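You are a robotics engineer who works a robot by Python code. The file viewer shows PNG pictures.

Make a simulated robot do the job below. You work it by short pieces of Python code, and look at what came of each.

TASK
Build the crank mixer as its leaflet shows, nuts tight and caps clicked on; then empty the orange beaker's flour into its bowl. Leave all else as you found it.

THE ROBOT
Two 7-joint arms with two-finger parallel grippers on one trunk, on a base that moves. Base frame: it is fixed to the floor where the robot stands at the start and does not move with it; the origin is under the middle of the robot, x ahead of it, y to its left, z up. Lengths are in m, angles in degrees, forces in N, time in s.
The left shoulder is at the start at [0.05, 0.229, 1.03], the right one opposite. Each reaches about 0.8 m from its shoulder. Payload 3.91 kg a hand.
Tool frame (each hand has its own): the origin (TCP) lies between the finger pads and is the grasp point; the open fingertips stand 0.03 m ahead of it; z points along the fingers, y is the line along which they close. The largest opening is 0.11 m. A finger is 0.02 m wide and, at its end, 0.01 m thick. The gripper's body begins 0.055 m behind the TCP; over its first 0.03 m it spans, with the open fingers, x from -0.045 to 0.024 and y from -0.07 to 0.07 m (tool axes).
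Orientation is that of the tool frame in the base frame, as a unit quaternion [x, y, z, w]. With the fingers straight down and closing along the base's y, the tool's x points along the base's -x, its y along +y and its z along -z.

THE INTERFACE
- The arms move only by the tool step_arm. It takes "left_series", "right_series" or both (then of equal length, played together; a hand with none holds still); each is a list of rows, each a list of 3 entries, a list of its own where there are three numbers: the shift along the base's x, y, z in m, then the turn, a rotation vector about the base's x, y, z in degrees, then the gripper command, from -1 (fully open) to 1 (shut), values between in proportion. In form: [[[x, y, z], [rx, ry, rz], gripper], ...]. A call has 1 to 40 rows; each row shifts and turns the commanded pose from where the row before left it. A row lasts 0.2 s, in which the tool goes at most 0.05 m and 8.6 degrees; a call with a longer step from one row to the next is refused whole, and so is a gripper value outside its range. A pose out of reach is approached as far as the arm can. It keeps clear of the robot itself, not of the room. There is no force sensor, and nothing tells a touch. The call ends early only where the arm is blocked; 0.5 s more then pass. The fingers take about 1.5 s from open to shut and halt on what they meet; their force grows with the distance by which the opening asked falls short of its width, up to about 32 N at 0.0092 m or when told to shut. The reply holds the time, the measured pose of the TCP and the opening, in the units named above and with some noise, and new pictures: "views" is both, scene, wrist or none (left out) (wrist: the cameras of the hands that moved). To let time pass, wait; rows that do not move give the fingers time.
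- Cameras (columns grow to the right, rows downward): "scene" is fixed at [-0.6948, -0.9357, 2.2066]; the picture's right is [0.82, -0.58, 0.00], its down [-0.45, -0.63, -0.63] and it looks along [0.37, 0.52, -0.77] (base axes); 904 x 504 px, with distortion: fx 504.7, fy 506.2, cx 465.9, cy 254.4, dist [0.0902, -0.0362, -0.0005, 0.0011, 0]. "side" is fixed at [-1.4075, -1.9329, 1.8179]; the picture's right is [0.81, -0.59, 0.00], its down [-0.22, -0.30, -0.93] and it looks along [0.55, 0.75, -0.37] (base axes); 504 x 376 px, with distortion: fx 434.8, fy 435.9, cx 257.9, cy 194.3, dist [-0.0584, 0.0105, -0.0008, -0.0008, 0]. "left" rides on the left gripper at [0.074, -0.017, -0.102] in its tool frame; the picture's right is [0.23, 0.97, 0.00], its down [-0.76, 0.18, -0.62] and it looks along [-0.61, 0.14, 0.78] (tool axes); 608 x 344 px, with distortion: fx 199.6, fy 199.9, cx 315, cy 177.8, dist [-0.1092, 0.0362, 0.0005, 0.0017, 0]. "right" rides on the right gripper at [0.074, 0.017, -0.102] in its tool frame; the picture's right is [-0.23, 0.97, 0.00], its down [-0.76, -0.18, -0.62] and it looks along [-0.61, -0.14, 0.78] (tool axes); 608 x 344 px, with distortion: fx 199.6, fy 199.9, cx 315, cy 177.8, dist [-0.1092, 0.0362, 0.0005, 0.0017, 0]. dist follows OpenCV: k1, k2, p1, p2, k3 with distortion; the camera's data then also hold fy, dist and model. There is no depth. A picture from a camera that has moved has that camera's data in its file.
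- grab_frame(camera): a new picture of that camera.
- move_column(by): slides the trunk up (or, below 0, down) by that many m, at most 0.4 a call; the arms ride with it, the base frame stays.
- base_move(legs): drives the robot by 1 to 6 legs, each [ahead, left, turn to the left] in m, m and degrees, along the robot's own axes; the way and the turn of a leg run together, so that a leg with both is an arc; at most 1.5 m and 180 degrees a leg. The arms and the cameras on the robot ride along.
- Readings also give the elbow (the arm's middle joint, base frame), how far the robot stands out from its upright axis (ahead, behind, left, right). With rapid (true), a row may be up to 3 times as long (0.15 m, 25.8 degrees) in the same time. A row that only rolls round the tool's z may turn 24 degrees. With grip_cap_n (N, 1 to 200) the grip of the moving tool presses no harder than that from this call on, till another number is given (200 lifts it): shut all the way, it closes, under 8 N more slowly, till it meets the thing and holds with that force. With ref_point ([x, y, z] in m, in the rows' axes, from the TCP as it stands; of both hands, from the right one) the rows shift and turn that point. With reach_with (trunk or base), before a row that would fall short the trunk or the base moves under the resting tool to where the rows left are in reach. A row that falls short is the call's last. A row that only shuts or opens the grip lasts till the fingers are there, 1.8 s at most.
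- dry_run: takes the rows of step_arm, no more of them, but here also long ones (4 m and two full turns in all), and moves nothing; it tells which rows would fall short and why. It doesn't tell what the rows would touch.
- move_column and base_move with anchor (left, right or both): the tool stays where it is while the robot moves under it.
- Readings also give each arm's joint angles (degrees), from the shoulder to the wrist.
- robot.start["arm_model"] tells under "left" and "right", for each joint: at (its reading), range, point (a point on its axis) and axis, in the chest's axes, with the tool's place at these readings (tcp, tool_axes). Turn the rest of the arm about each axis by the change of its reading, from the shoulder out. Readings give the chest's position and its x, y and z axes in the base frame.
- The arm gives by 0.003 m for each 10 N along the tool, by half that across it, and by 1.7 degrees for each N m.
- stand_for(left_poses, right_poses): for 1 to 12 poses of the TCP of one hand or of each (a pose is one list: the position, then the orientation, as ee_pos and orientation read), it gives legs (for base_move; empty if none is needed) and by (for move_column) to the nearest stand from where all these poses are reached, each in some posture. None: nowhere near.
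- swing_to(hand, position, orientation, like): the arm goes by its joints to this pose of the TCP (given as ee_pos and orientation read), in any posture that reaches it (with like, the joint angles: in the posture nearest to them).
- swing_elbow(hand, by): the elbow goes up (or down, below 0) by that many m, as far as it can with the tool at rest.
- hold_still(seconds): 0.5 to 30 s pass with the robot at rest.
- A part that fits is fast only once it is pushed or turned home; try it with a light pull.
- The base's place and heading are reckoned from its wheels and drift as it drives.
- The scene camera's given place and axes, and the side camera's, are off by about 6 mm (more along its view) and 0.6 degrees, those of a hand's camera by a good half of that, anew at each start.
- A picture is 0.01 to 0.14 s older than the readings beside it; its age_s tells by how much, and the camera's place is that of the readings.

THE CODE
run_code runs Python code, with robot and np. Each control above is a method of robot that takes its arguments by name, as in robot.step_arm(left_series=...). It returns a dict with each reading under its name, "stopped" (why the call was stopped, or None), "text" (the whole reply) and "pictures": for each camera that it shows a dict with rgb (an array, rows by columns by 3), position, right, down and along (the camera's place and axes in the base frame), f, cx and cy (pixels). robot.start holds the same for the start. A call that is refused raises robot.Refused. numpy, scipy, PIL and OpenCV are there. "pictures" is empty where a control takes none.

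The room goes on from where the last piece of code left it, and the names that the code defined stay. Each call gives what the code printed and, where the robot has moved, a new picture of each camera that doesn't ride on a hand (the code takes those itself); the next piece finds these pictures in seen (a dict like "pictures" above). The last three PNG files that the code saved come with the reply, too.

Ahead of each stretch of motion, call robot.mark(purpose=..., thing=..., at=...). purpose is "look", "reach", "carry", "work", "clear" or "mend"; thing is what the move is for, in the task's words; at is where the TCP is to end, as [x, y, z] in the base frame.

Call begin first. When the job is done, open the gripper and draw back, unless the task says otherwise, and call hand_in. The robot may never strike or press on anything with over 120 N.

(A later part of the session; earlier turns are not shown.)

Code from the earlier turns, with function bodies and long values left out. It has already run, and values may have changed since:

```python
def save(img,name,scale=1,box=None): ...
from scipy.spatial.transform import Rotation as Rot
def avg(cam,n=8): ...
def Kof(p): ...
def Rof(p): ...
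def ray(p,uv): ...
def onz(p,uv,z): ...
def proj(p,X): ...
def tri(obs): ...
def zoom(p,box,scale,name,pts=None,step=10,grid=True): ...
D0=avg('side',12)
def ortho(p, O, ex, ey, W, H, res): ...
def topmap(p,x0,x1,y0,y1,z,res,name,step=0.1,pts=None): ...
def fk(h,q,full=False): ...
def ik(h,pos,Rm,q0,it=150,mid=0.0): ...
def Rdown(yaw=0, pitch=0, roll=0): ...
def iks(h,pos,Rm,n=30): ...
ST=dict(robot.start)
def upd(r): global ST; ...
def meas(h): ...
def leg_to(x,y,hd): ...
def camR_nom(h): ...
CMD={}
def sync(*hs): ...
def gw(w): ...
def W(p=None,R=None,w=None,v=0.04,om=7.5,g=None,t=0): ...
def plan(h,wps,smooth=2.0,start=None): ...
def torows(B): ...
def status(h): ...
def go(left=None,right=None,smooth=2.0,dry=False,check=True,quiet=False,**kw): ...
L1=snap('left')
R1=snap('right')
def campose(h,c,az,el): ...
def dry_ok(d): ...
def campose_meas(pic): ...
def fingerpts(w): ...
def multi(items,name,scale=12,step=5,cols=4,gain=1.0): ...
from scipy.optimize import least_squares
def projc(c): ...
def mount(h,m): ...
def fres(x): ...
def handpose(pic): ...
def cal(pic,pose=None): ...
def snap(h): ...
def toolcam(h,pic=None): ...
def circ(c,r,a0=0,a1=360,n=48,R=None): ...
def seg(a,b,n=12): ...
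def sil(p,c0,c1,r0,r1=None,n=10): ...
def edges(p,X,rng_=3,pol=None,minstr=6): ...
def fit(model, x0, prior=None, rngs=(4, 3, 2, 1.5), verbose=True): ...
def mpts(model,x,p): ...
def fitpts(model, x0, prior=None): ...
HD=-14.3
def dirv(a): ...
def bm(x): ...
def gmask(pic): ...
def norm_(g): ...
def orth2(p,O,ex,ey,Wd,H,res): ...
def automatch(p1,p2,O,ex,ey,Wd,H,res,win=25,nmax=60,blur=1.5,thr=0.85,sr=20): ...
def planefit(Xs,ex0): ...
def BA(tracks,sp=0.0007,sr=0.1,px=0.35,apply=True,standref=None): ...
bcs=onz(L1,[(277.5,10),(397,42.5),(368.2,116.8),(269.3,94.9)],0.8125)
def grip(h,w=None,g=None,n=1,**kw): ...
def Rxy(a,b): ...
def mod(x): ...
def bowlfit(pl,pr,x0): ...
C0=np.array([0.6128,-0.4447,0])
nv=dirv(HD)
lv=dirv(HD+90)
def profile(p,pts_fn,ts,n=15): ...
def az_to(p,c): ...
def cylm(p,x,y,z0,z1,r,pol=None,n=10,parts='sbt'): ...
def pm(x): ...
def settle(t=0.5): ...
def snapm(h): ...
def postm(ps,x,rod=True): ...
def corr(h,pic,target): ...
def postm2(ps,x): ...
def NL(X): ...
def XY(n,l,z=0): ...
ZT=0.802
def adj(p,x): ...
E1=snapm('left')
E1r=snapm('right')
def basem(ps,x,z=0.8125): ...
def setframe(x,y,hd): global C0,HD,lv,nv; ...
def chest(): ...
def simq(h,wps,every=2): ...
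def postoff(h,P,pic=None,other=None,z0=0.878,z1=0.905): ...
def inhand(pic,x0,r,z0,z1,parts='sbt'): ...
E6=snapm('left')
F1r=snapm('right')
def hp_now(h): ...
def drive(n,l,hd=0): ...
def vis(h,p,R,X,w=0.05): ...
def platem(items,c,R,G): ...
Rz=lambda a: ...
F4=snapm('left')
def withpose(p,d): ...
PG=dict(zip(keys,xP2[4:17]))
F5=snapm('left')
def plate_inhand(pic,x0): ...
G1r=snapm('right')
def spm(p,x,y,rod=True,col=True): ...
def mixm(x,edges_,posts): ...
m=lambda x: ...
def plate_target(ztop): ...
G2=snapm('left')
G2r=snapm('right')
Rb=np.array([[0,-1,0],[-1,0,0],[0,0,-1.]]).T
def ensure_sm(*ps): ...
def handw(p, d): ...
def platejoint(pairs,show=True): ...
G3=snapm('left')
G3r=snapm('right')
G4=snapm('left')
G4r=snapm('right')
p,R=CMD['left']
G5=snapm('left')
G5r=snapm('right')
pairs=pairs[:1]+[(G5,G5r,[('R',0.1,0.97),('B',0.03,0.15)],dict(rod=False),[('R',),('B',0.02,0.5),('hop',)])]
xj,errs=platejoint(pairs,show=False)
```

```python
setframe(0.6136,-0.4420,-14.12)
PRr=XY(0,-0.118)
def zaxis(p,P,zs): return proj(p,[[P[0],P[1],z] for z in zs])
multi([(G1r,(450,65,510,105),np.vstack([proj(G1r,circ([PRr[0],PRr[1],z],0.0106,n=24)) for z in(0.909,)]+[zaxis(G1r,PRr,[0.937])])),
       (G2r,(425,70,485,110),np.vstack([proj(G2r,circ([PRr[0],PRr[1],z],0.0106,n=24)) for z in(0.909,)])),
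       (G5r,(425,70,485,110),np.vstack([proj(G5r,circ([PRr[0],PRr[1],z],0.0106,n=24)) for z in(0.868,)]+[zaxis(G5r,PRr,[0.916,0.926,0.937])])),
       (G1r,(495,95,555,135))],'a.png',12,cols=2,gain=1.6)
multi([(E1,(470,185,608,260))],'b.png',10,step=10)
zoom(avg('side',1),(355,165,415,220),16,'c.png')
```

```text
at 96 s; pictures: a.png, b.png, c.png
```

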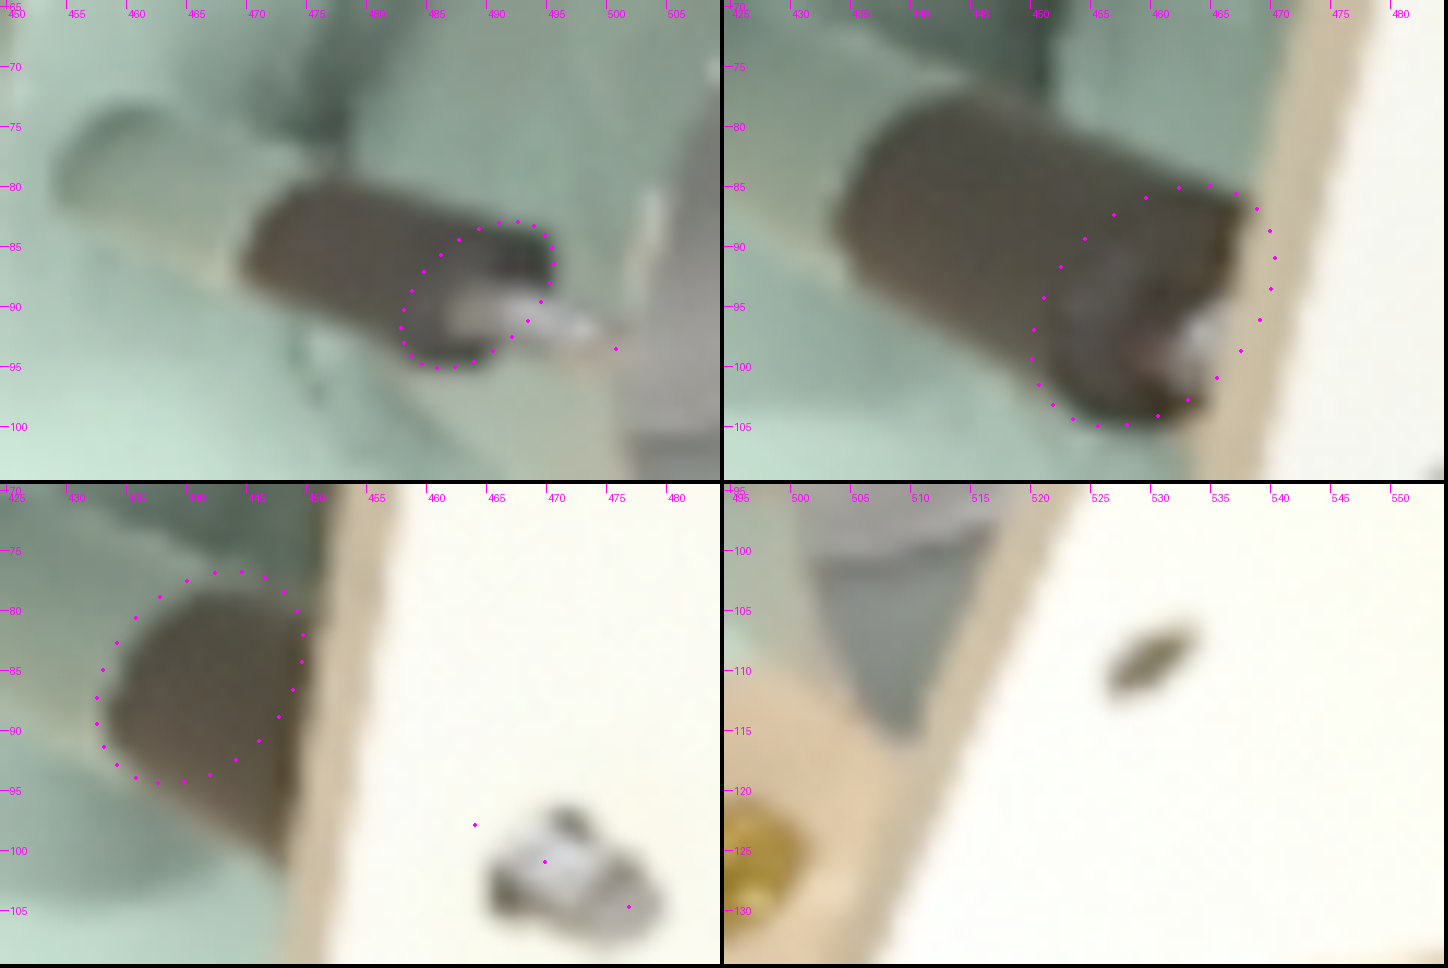

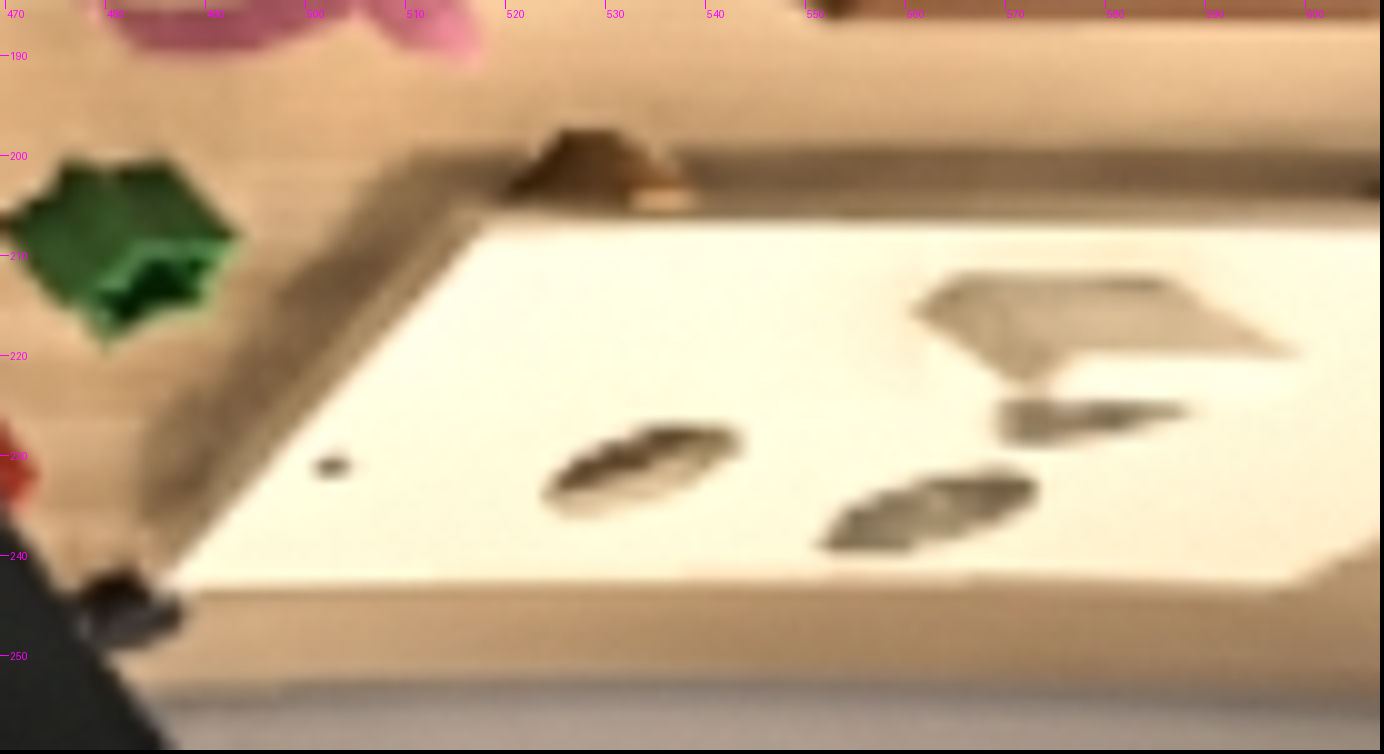

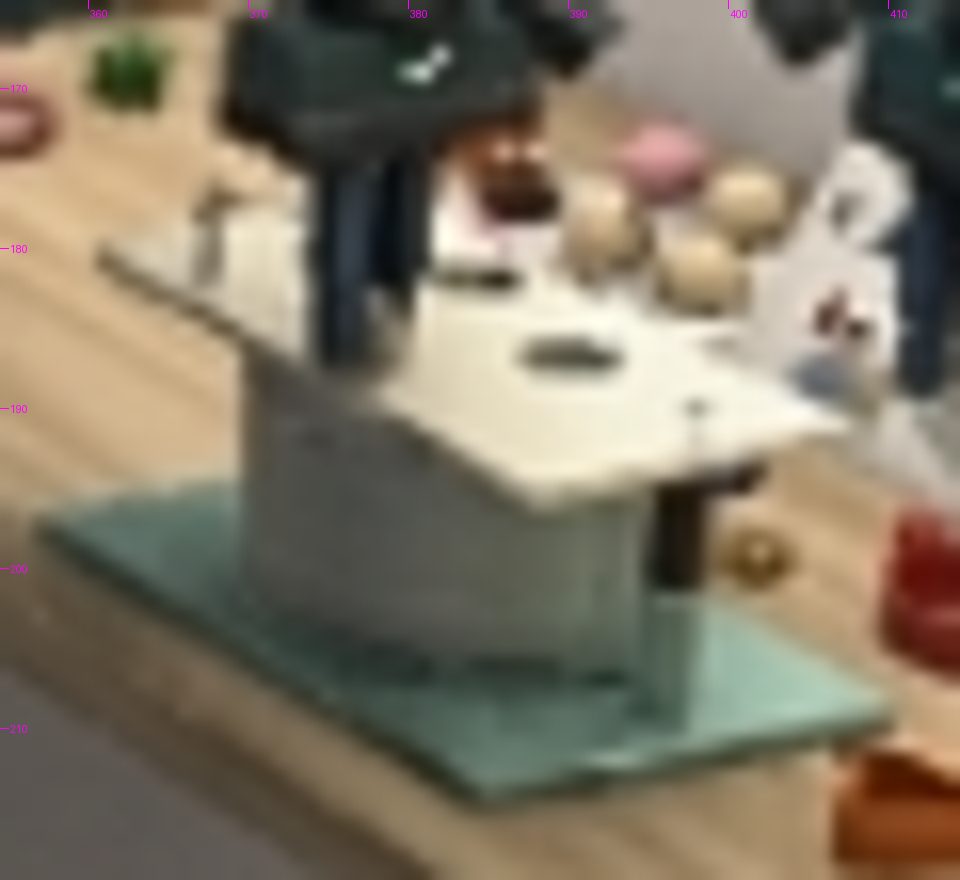

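```python
p,R=CMD['left']
go(left=[W(p+[0,0,0.0085],v=0.004)],smooth=0.5)
G6=snapm('left');G6r=snapm('right')
robot.mark(purpose='clear',thing='top plate',at=(p+[0,0,0.1]).tolist())
grip('left',w=0.028)
G7=snapm('left');G7r=snapm('right')
multi([(G6r,(400,50,500,140)),(G7r,(400,50,500,140))],'a.png',7.5,step=10)
def plate_world(items,x0,pri=None):
    m=lambda x:platem(items,x[:3],Rxy(x[4],x[5])@Rz(x[3]),PG)
    x=fit(m,x0,pri or[.005,.005,.01,1,.03,.03],(6,4,3,2,1.5)); print('tilt deg about n,l',np.degrees(np.array([x[4],x[5],0])@nv),np.degrees(np.array([x[4],x[5],0])@lv),'NL',NL(x[:3])); return x,m
for a,b in((G6,G6r),(G7,G7r)):
    xw,m=plate_world([(a,k) for k in('F','B','hop','b1','b2')]+[(b,'R'),(b,'B',0.02,0.5),(b,'hop')],[C0[0],C0[1],0.924,HD,0,0])
```

```text
left at [ 0.552  -0.4322  0.9577] meas-cmd mm [-0.7  1.5  4.1] rot [-0.4 -0.5  0.2] w 0.0137 q [  82.   10.  -98.  104. -100.   82.    5.] t 96.7
snap 57 left pose-cmd mm [-0.5  1.3  3.6] [-0.41 -0.48  0.16]
snap 58 right pose-cmd mm [-0.1 -2.5  0.8] [-0.02 -0.18  0.07]
left at [ 0.5521 -0.4328  0.9569] meas-cmd mm [-0.6  0.9  3.3] rot [-0.3  0.3  0.2] w 0.0278 q [  82.   10.  -98.  103. -100.   82.    4.] t 97.4
snap 59 left pose-cmd mm [-0.6  0.1  3.9] [-0.37  0.26  0.15]
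snap 60 right pose-cmd mm [-0.2 -2.8  0.8] [-0.   -0.19  0.07]
fit [  0.6128  -0.4421   0.927  -13.8151  -0.0067  -0.0206] sd mm [ 0.08  0.08  0.14 77.08  1.89  2.82] n 163 med px 0.24
tilt deg about n,l -0.08665593296677722 -1.2382080288994943 NL [-0.0007 -0.0003  0.927 ]
fit [  0.6132  -0.4413   0.921  -14.0922  -0.0331  -0.1458] sd mm [ 0.09  0.08  0.13 69.37  1.92  2.8 ] n 158 med px 0.13
tilt deg about n,l 0.19617400543409524 -8.56554611758698 NL [-0.0006  0.0006  0.921 ]
at 97 s; pictures: scene, side, a.png
```

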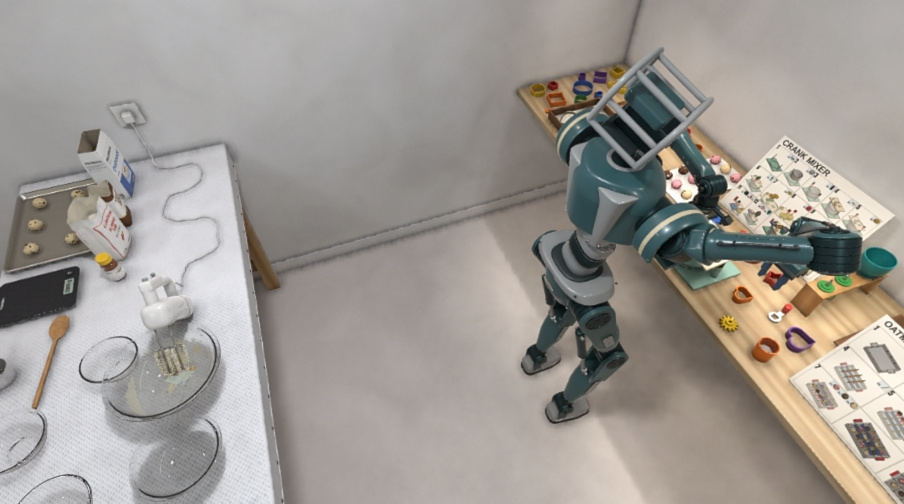

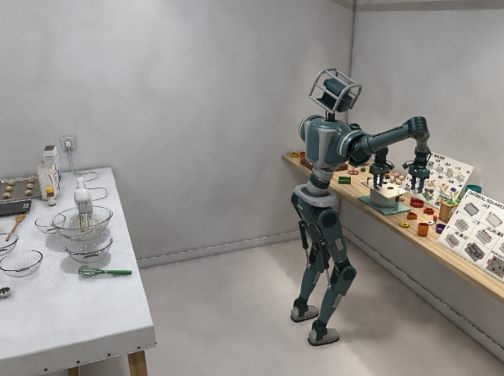

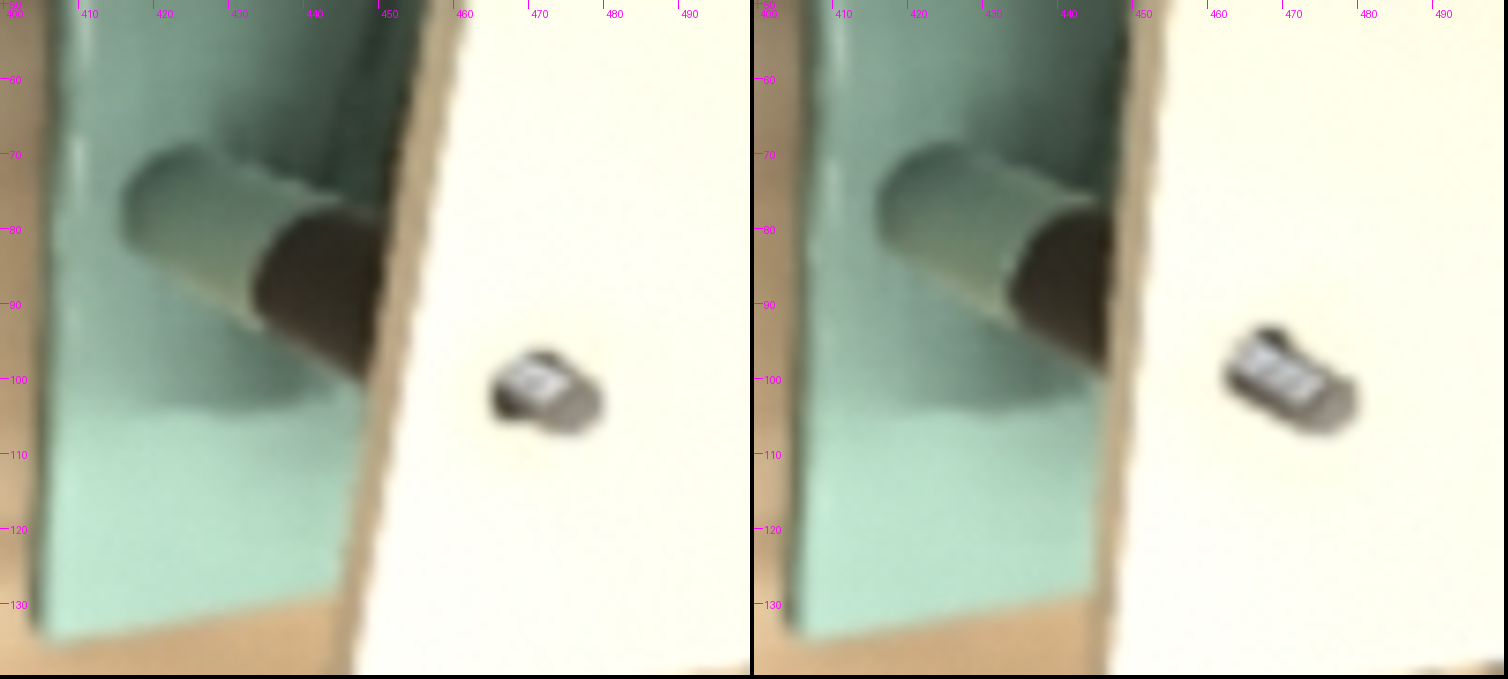

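```python
save(G7['rgb'],'l.png',2.5,(0,0,608,240))
def thick(p,c,R):
    ts=np.arange(-0.003,0.016,0.0005)
    a=profile(p,lambda t:seg(c+R@[-0.05,-PG['b'],-t],c+R@[-0.03,-PG['b'],-t],20),ts)
    g=np.gradient(a); print([(round(t*1000,1),int(v)) for t,v in zip(ts,a)])
xw2,m=plate_world([(G2,k) for k in('F','B','hop','b1','b2')]+[(G2r,'R'),(G2r,'B',0.02,0.5),(G2r,'hop')],[C0[0],C0[1],0.953,HD,0,0])
thick(G2r,xw2[:3],Rxy(xw2[4],xw2[5])@Rz(xw2[3]))
zoom(avg('side',1),(355,165,415,220),16,'c.png')
multi([(F4,(175,135,295,200)),(G7,(175,135,295,200)),(F5,(175,135,295,200)),(G6,(175,135,295,200))],'a.png',6,step=10,cols=2,gain=1.5)
```

```text
fit [  0.6132  -0.4433   0.9549 -13.5949   0.0127   0.0008] sd mm [ 0.09  0.08  0.16 81.23  1.81  2.65] n 150 med px 0.15
tilt deg about n,l 0.695869469489019 0.22357182167698955 NL [-0.0001 -0.0013  0.9549]
[(np.float64(-3.0), 238), (np.float64(-2.5), 237), (np.float64(-2.0), 235), (np.float64(-1.5), 231), (np.float64(-1.0), 222), (np.float64(-0.5), 209), (np.float64(0.0), 193), (np.float64(0.5), 177), (np.float64(1.0), 164), (np.float64(1.5), 155), (np.float64(2.0), 151), (np.float64(2.5), 150), (np.float64(3.0), 151), (np.float64(3.5), 151), (np.float64(4.0), 152), (np.float64(4.5), 153), (np.float64(5.0), 153), (np.float64(5.5), 153), (np.float64(6.0), 151), (np.float64(6.5), 146), (np.float64(7.0), 138), (np.float64(7.5), 128), (np.float64(8.0), 116), (np.float64(8.5), 106), (np.float64(9.0), 98), (np.float64(9.5), 93), (np.float64(10.0), 91), (np.float64(10.5), 90), (np.float64(11.0), 91), (np.float64(11.5), 93), (np.float64(12.0), 94), (np.float64(12.5), 96), (np.float64(13.0), 98), (np.float64(13.5), 99), (np.float64(14.0), 100), (np.float64(14.5), 100), (np.float64(15.0), 100), (np.float64(15.5), 100)]
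at 97 s; pictures: l.png, c.png, a.png
```

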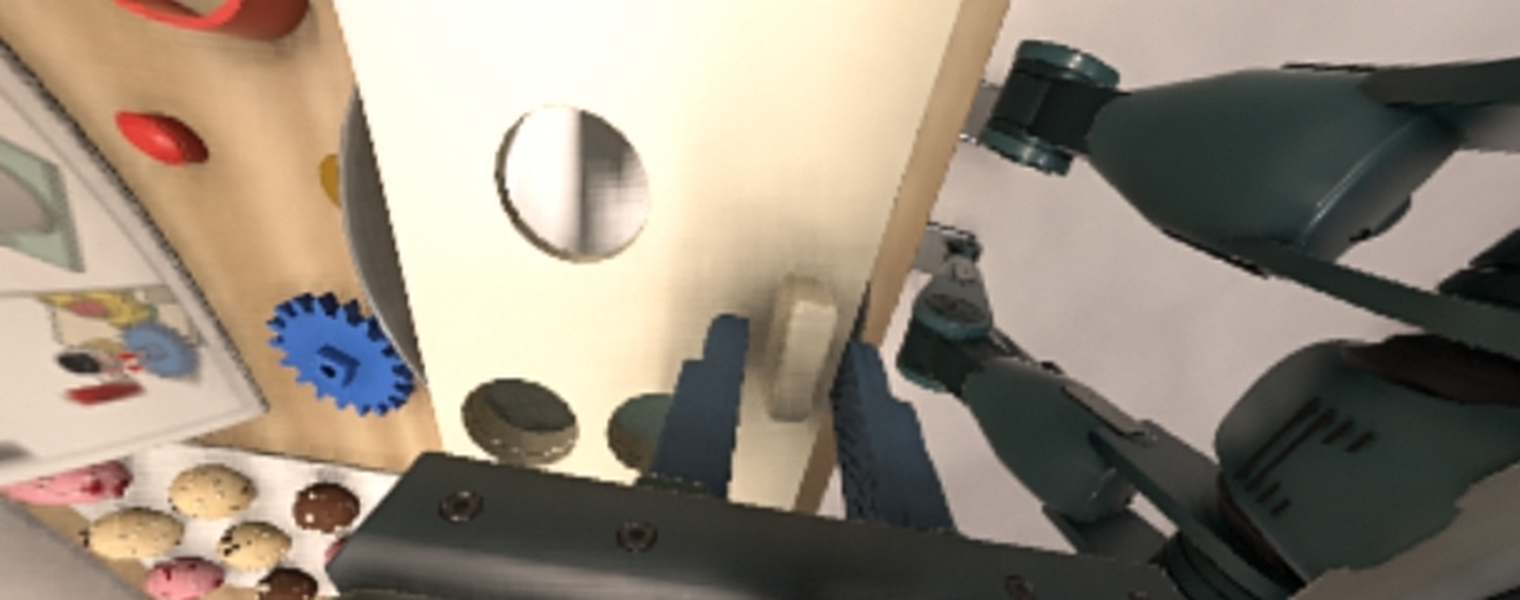

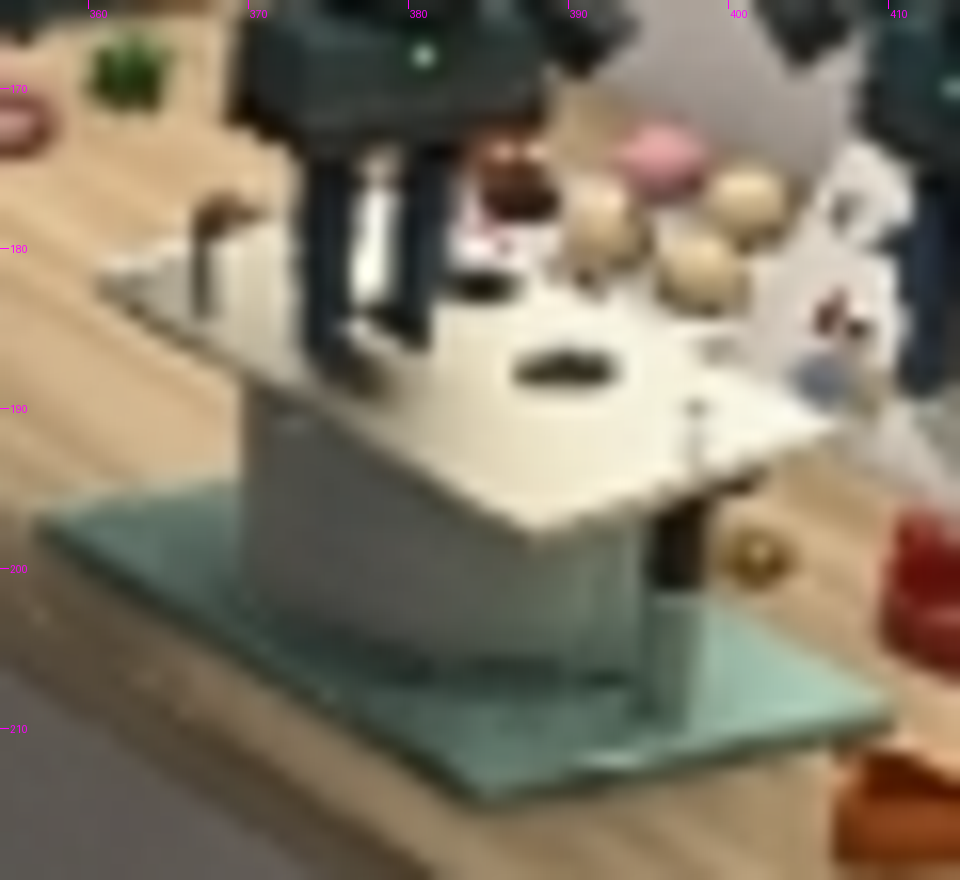

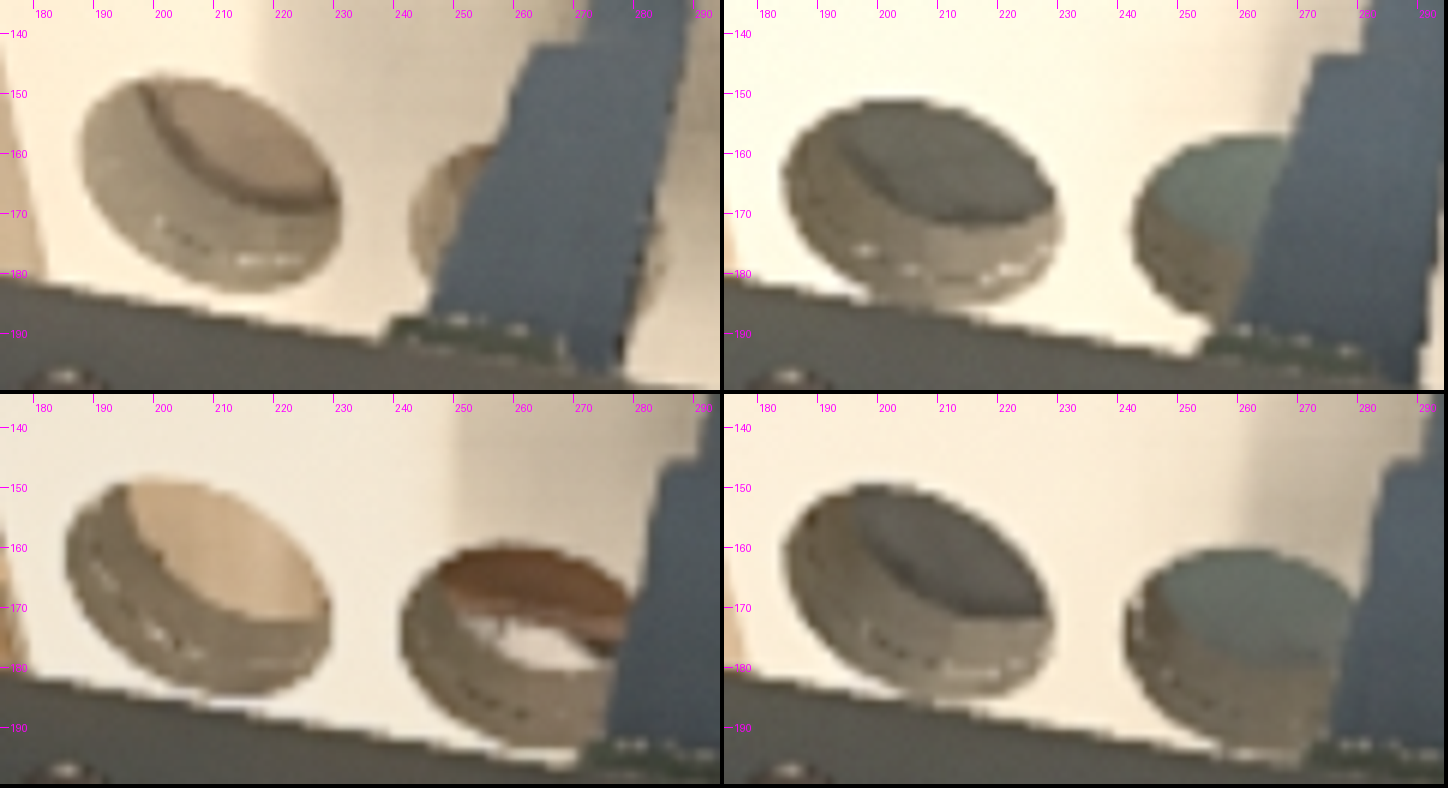

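```python
Rh=Rot.from_rotvec(xj[6:9]*0+[0,-0.008,0.0016]).as_matrix()@Rb; th=np.array([-0.0054,-0.0608,0.033])
def hand_for_plate(c,R): Rt=R@Rh.T; return c-Rt@th,Rt
def tocmd(h,pic,p,R):
    hp,hR=handpose(pic); return p+(pic['cmd'][0]-hp), R@hR.T@pic['cmd'][1]
Rw=Rxy(xw[4],xw[5])@Rz(xw[3])
p1,R1_=tocmd('left',G7,*hand_for_plate(xw[:3],Rw))
robot.mark(purpose='mend',thing='top plate',at=p1.tolist())
print(p1-CMD['left'][0])
go(left=[W(p1,R1_,v=0.006,om=3)],smooth=1)
grip('left',g=1)
wps=[]
for s in(0.33,0.66,1.0):
    Rm=Rxy(xw[4]*(1-s),xw[5]*(1-s))@Rz(HD); c=np.r_[C0[:2],0.921-0.0005*s]
    wps.append(W(*tocmd('left',G7,*hand_for_plate(c,Rm)),v=0.004,om=2))
wps.append(W(*tocmd('left',G7,*hand_for_plate(np.r_[C0[:2],0.9165],Rz(HD))),v=0.002))
go(left=wps,smooth=0.7)
G8=snapm('left');G8r=snapm('right')
xw8,m=plate_world([(G8,k) for k in('F','B','hop','b1','b2')]+[(G8r,'R'),(G8r,'B',0.02,0.5),(G8r,'hop')],[C0[0],C0[1],0.919,HD,0,0])
multi([(G8r,(400,50,500,140))],'a.png',7.5,step=10)
```

```text
[-0.0033  0.003  -0.013 ]
left at [ 0.5475 -0.4287  0.9443] meas-cmd mm [-1.9  2.   3.7] rot [-0.3  0.2  0.3] w 0.0278 q [  82.   10. -102.  108. -110.   82.   12.] t 98.4
left at [ 0.5489 -0.4293  0.9443] meas-cmd mm [-0.5  1.4  3.7] rot [-0.2  0.1  0.2] w 0.0136 q [  82.   10. -102.  108. -110.   82.   12.] t 99.2
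left at [ 0.5526 -0.4297  0.9519] meas-cmd mm [-1.3  2.6  6.3] rot [-0.  -0.7  0. ] w 0.0136 q [  82.   10.  -99.  104. -101.   82.    4.] t 101.2
snap 61 left pose-cmd mm [-0.6  1.2  6. ] [-0.11 -0.56  0.1 ]
snap 62 right pose-cmd mm [-0.3 -2.8  0.6] [ 0.   -0.19  0.07]
fit [  0.614   -0.4411   0.9195 -14.1296   0.0038  -0.0153] sd mm [ 0.08  0.08  0.14 76.03  1.9   2.85] n 163 med px 0.13
tilt deg about n,l 0.42576236399481493 -0.7991712265216744 NL [0.0002 0.0009 0.9195]
at 101 s; pictures: scene, side, a.png
```

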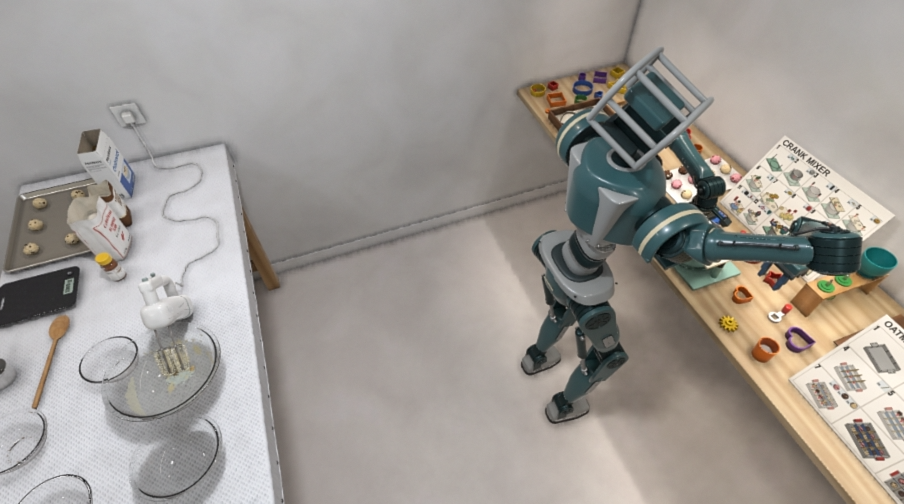

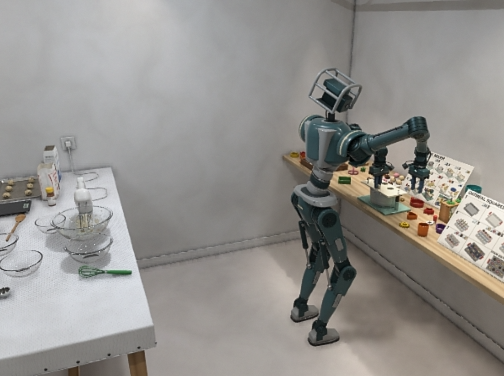

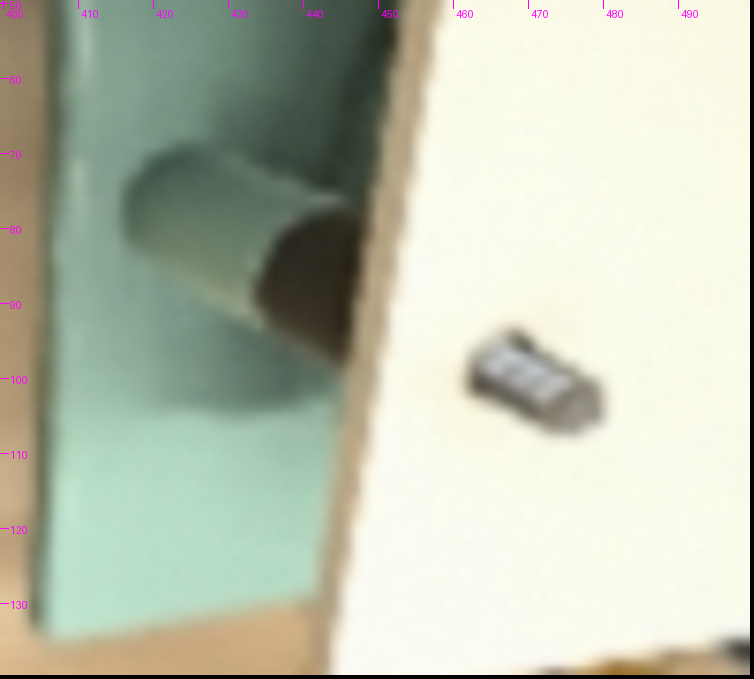

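```python
p,R=CMD['left']
robot.mark(purpose='clear',thing='top plate',at=(p+[0,0,0.1]).tolist())
go(left=[W(p+[0,0,0.0025],v=0.003),W(w=0.028,t=2)],smooth=0.5)
settle(0.5)
G9=snapm('left');G9r=snapm('right')
xw9,m=plate_world([(G9,k) for k in('F','B','hop','b1','b2')]+[(G9r,'R'),(G9r,'B',0.02,0.5),(G9r,'hop')],xw)
zoom(G9,(130,0,430,210),4,'a.png',mpts(m,xw9,G9),step=20)
```

```text
left at [ 0.5531 -0.4294  0.952 ] meas-cmd mm [-0.8  2.9  3.9] rot [-0.4  0.1  0. ] w 0.0284 q [  81.   11.  -99.  103. -101.   82.    4.] t 102.3
snap 63 left pose-cmd mm [-0.6  1.9  3.6] [-0.44  0.09  0.07]
snap 64 right pose-cmd mm [-0.1 -2.8  0.7] [-0.   -0.18  0.07]
fit [  0.6133  -0.4409   0.9209 -13.8875  -0.0292  -0.1451] sd mm [ 0.08  0.08  0.12 71.4   1.96  2.76] n 157 med px 0.14
tilt deg about n,l 0.4042249334182162 -8.470020101696727 NL [-0.0006  0.001   0.9209]
at 103 s; pictures: scene, side, a.png
```

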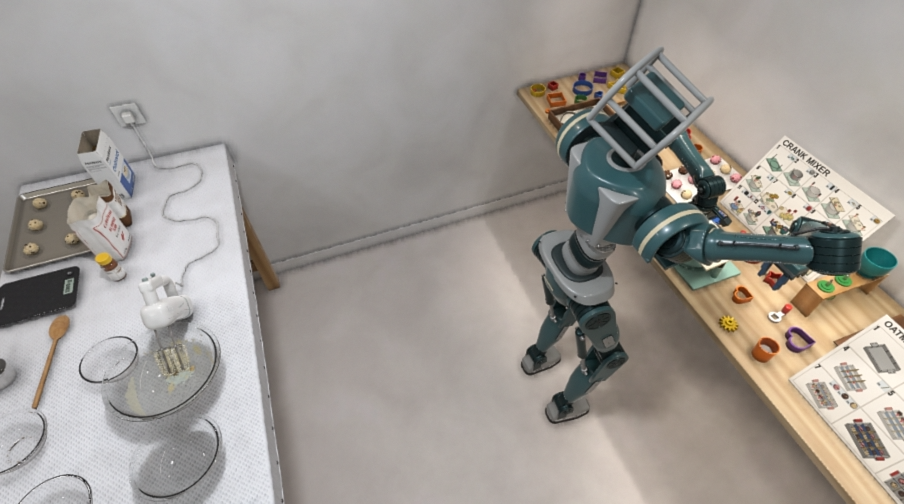

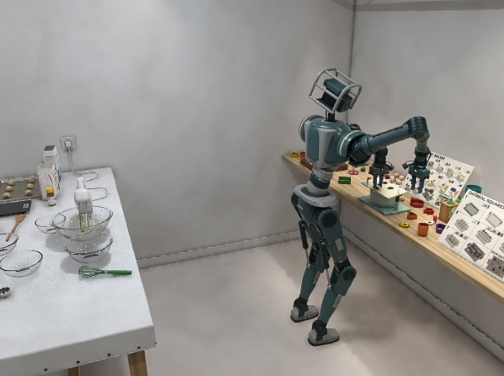

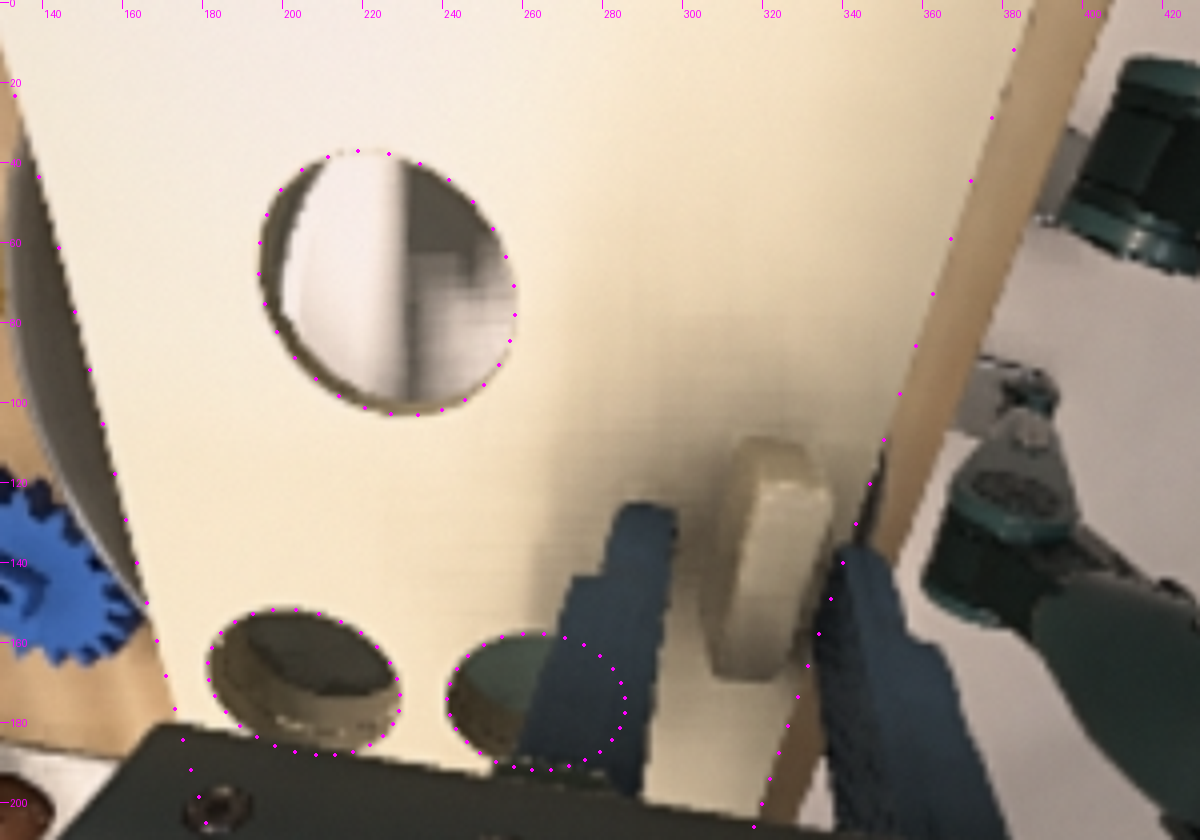

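```python
for k,o in {'BL':[(R1,(303,69.5)),(E1r,(171,103)),(G2r,(183,106))],'BR':[(R1,(144.5,115)),(E1r,(36,135.5)),(G1r,(143,134))],'TL':[(R1,(319,207)),(E1r,(142,228))],'TR':[(R1,(111,237)),(G1r,(116,243))]}.items():
    X,r=tri(o); print(k,NL(X),r)
print(NL(onz(R1,(111,237),1.06)))
print('nut2',NL(tri([(L1,(34,100.5)),(F1r,(105,204)),(E1r,(155,201))])[0]),'gear2',NL(tri([(L1,(64,139)),(F1r,(130,224)),(E1r,(174,222))])[0]))
print(NL(onz(L1,(34,100.5),0.81)),NL(onz(L1,(64,139),0.81)),NL(onz(F1r,(105,204),0.81)),NL(onz(F1r,(130,224),0.81)))
zoom(F1r,(20,165,200,250),8,'a.png')
zoom(E1r,(90,170,210,250),10,'b.png')
```

```text
BL [-0.0388 -0.4934  0.8048] [array([0.2, 0.6]), array([ 0.2, -0.2]), array([-0.7, -0.4])]
BR [-0.0464 -0.9128  0.8049] [array([1. , 1.3]), array([-0.8,  0.1]), array([-0.5, -1.4])]
TL [ 0.1093 -0.4979  1.0635] [array([-0.1, -0.4]), array([0. , 0.3])]
TR [ 0.1263 -0.9697  1.0322] [array([ 3.7, -2.5]), array([-3.5,  2.4])]
[ 0.1041 -0.9251  1.06  ]
nut2 [ 0.2448 -0.7855  0.8034] gear2 [ 0.3735 -0.8094  0.7918]
[ 0.2386 -0.7749  0.81  ] [ 0.3555 -0.7817  0.81  ] [ 0.2447 -0.7767  0.81  ] [ 0.3623 -0.7799  0.81  ]
at 103 s; pictures: a.png, b.png
```

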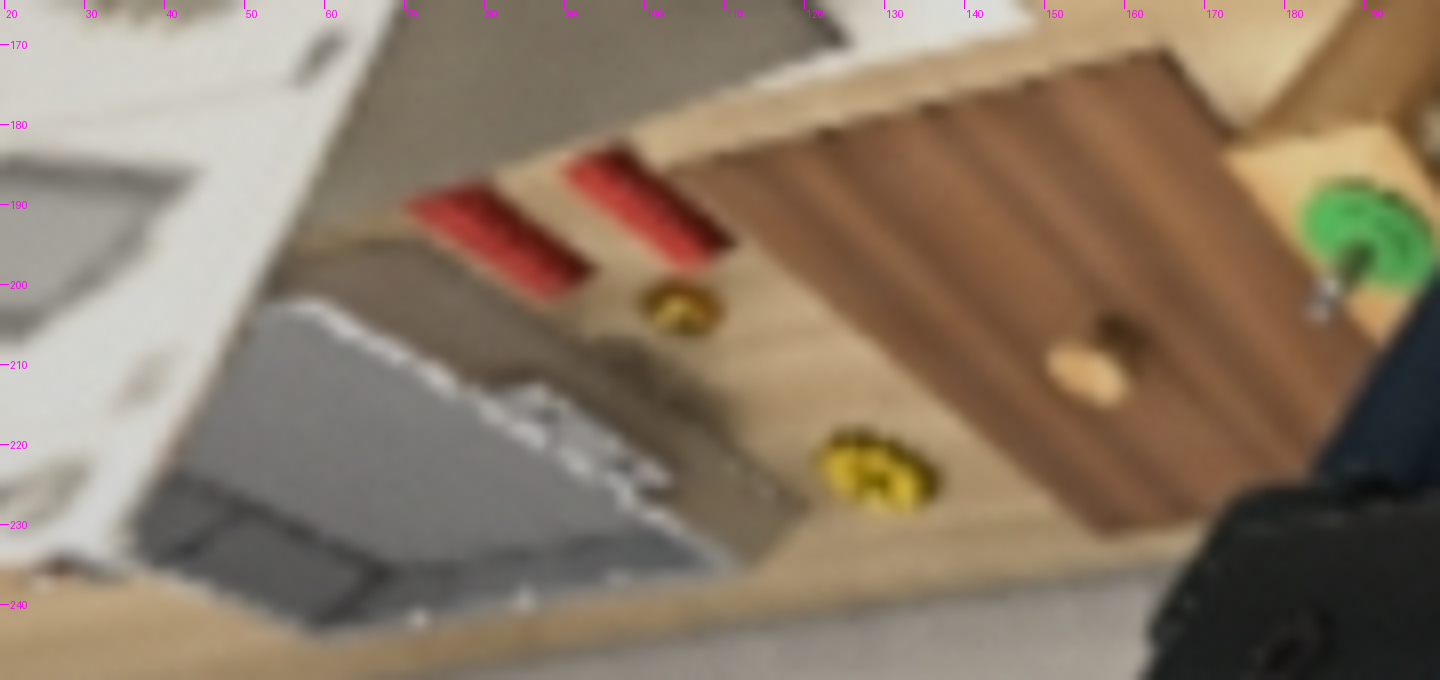

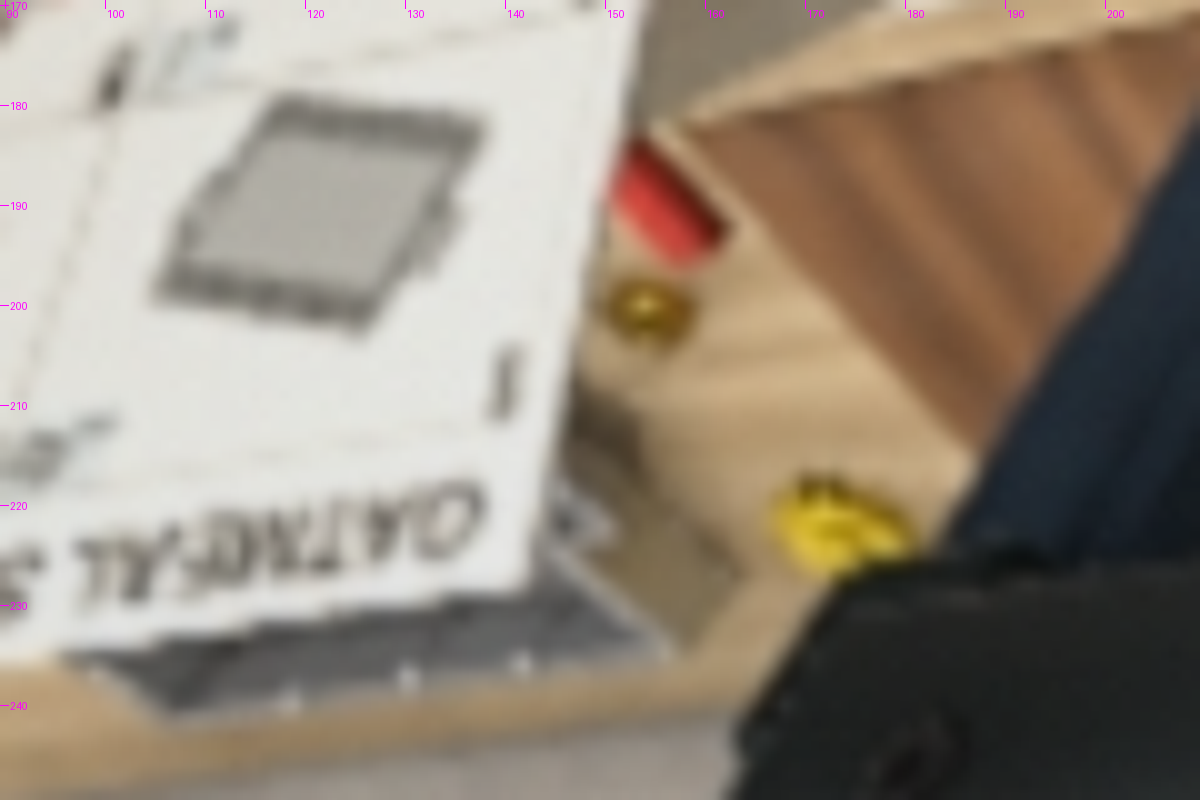

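```python
knownD=[(bcs[0],(384.5,213.8)),(bcs[3],(410,209)),(bcs[1],(356.7,197.3)),([0.5825,-0.559,0.937],(397.5,190.5)),([0.638,0.0267,0.802],(329.7,181.5)),([0.9025,-0.3444,0.804],(398.5,190)),(XY(-0.0388,-0.4934,0.8048),(436.5,240)),(XY(0.1093,-0.4979,1.0635),(468,188))]
s=least_squares(lambda x:np.r_[np.concatenate([proj(adj(D0,x),X)-uv for X,uv in knownD])/0.5,x[:3]/0.012,x[3:]/0.01],np.zeros(6),x_scale=1e-3)
print(s.x,(s.fun[:-6]*.5).round(1)); DC=adj(D0,s.x)
def onplane(p,uv,O,n):
    d=ray(p,uv);o=np.array(p['position']); return o+d*((O-o)@n)/(d@n)
b=np.array([0.2595,-0.3657,0]); a_=dirv(-14.8);l_=dirv(75.2)
for k,uv in{'hip':(340,219),'hip front':(350.5,220),'pelvis front':(348,202),'thigh':(353,230),'thigh2':(357,245),'knee':(366.5,274),'toe':(349,336)}.items():
    print(k,[ (round(float((X-b)@a_),3),round(float(X[2]),3)) for X in[onplane(DC,uv,b+y*l_,l_) for y in(-0.12,-0.17,-0.21)]])
# robot body seen from the left hand camera
b=np.r_[ST['robot x, y, heading'][:2],0];a_=dirv(ST['robot x, y, heading'][2]);l_=dirv(ST['robot x, y, heading'][2]+90)
print('table edge',NL(onz(G7,[(400,10),(360,110)],ZT)))
print(NL(onz(G2r,[(60,62),(160,34),(270,3)],ZT)))
```

```text
[-0.0041 -0.0019 -0.007   0.0012 -0.0021 -0.0031] [-0.1  0.2  0.3  0.  -0.2 -0.2  0.2 -0.5 -0.   0.6  0.1 -0.7 -0.1  0.2
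 -0.1  0.4]
hip [(-0.019, 0.828), (-0.052, 0.855), (-0.078, 0.877)]
hip front [(0.049, 0.811), (0.015, 0.838), (-0.013, 0.86)]
pelvis front [(0.023, 0.921), (-0.011, 0.945), (-0.038, 0.965)]
thigh [(0.072, 0.746), (0.036, 0.775), (0.008, 0.798)]
thigh2 [(0.108, 0.645), (0.072, 0.677), (0.043, 0.702)]
knee [(0.197, 0.433), (0.158, 0.471), (0.127, 0.501)]
toe [(0.118, 0.001), (0.081, 0.05), (0.052, 0.09)]
table edge [[-0.1273 -0.1141  0.802 ]
 [-0.1242 -0.0022  0.802 ]]
[[-0.1341 -0.6305  0.802 ]
 [-0.1333 -0.466   0.802 ]
 [-0.1269 -0.3073  0.802 ]]
at 103 s; pictures: none, as the robot has not moved
```

```python
n1=[onz(G1r,(495,127),0.811),onz(F1r,(305,131),0.811),onz(E6,(209,137.5),0.811)]; print(NL(np.array(n1)))
p,R=CMD['left']
go(left=[W(p+[0,0,0.03],v=0.02),W(p+nv*0.03+[0,0,0.07],Rdown(HD+110),w=0.045,v=0.03)],smooth=1.5)
robot.mark(purpose='reach',thing='first brass nut',at=XY(0.145,-0.006,0.835).tolist())
drive(-0.33,0.03)
H1=snapm('left');H1r=snapm('right')
save(H1['rgb'],'l.png',2.5,(0,0,608,240));save(H1r['rgb'],'r.png',2.5,(0,0,608,240))
```

```text
[[0.1462 0.0054 0.811 ]
 [0.1487 0.0092 0.811 ]
 [0.1443 0.0074 0.811 ]]
left at [ 0.5824 -0.4387  1.02  ] meas-cmd mm [-0.6  0.9  1.9] rot [-0.3  0.1  0.3] w 0.045 q [ 87.  11. -91. 100. -93.  88.  19.] t 104.8
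base [0.2988, -0.3324, -14.6] [-0.332   0.0295  0.    ] t 106.2
left at [ 0.6628 -0.4619  1.0203] meas-cmd mm [-0.8  1.   2.2] rot [-0.3  0.1  0.2] w 0.045 q [ 87.  11. -91. 100. -93.  88.  19.] t 106.2
right at [ 0.6052 -0.7263  1.0201] meas-cmd mm [-1.6 -3.2  0.1] rot [-0.  -0.1  0.2] w 0.0445 q [-41. 132.  21. 117. 109. -54.  43.] t 106.2
snap 65 left pose-cmd mm [-0.2  0.   2.6] [-0.33  0.14  0.25]
snap 66 right pose-cmd mm [-0.6 -2.4  0.6] [-0.04 -0.1   0.17]
at 106 s; pictures: scene, side, l.png, r.png
```

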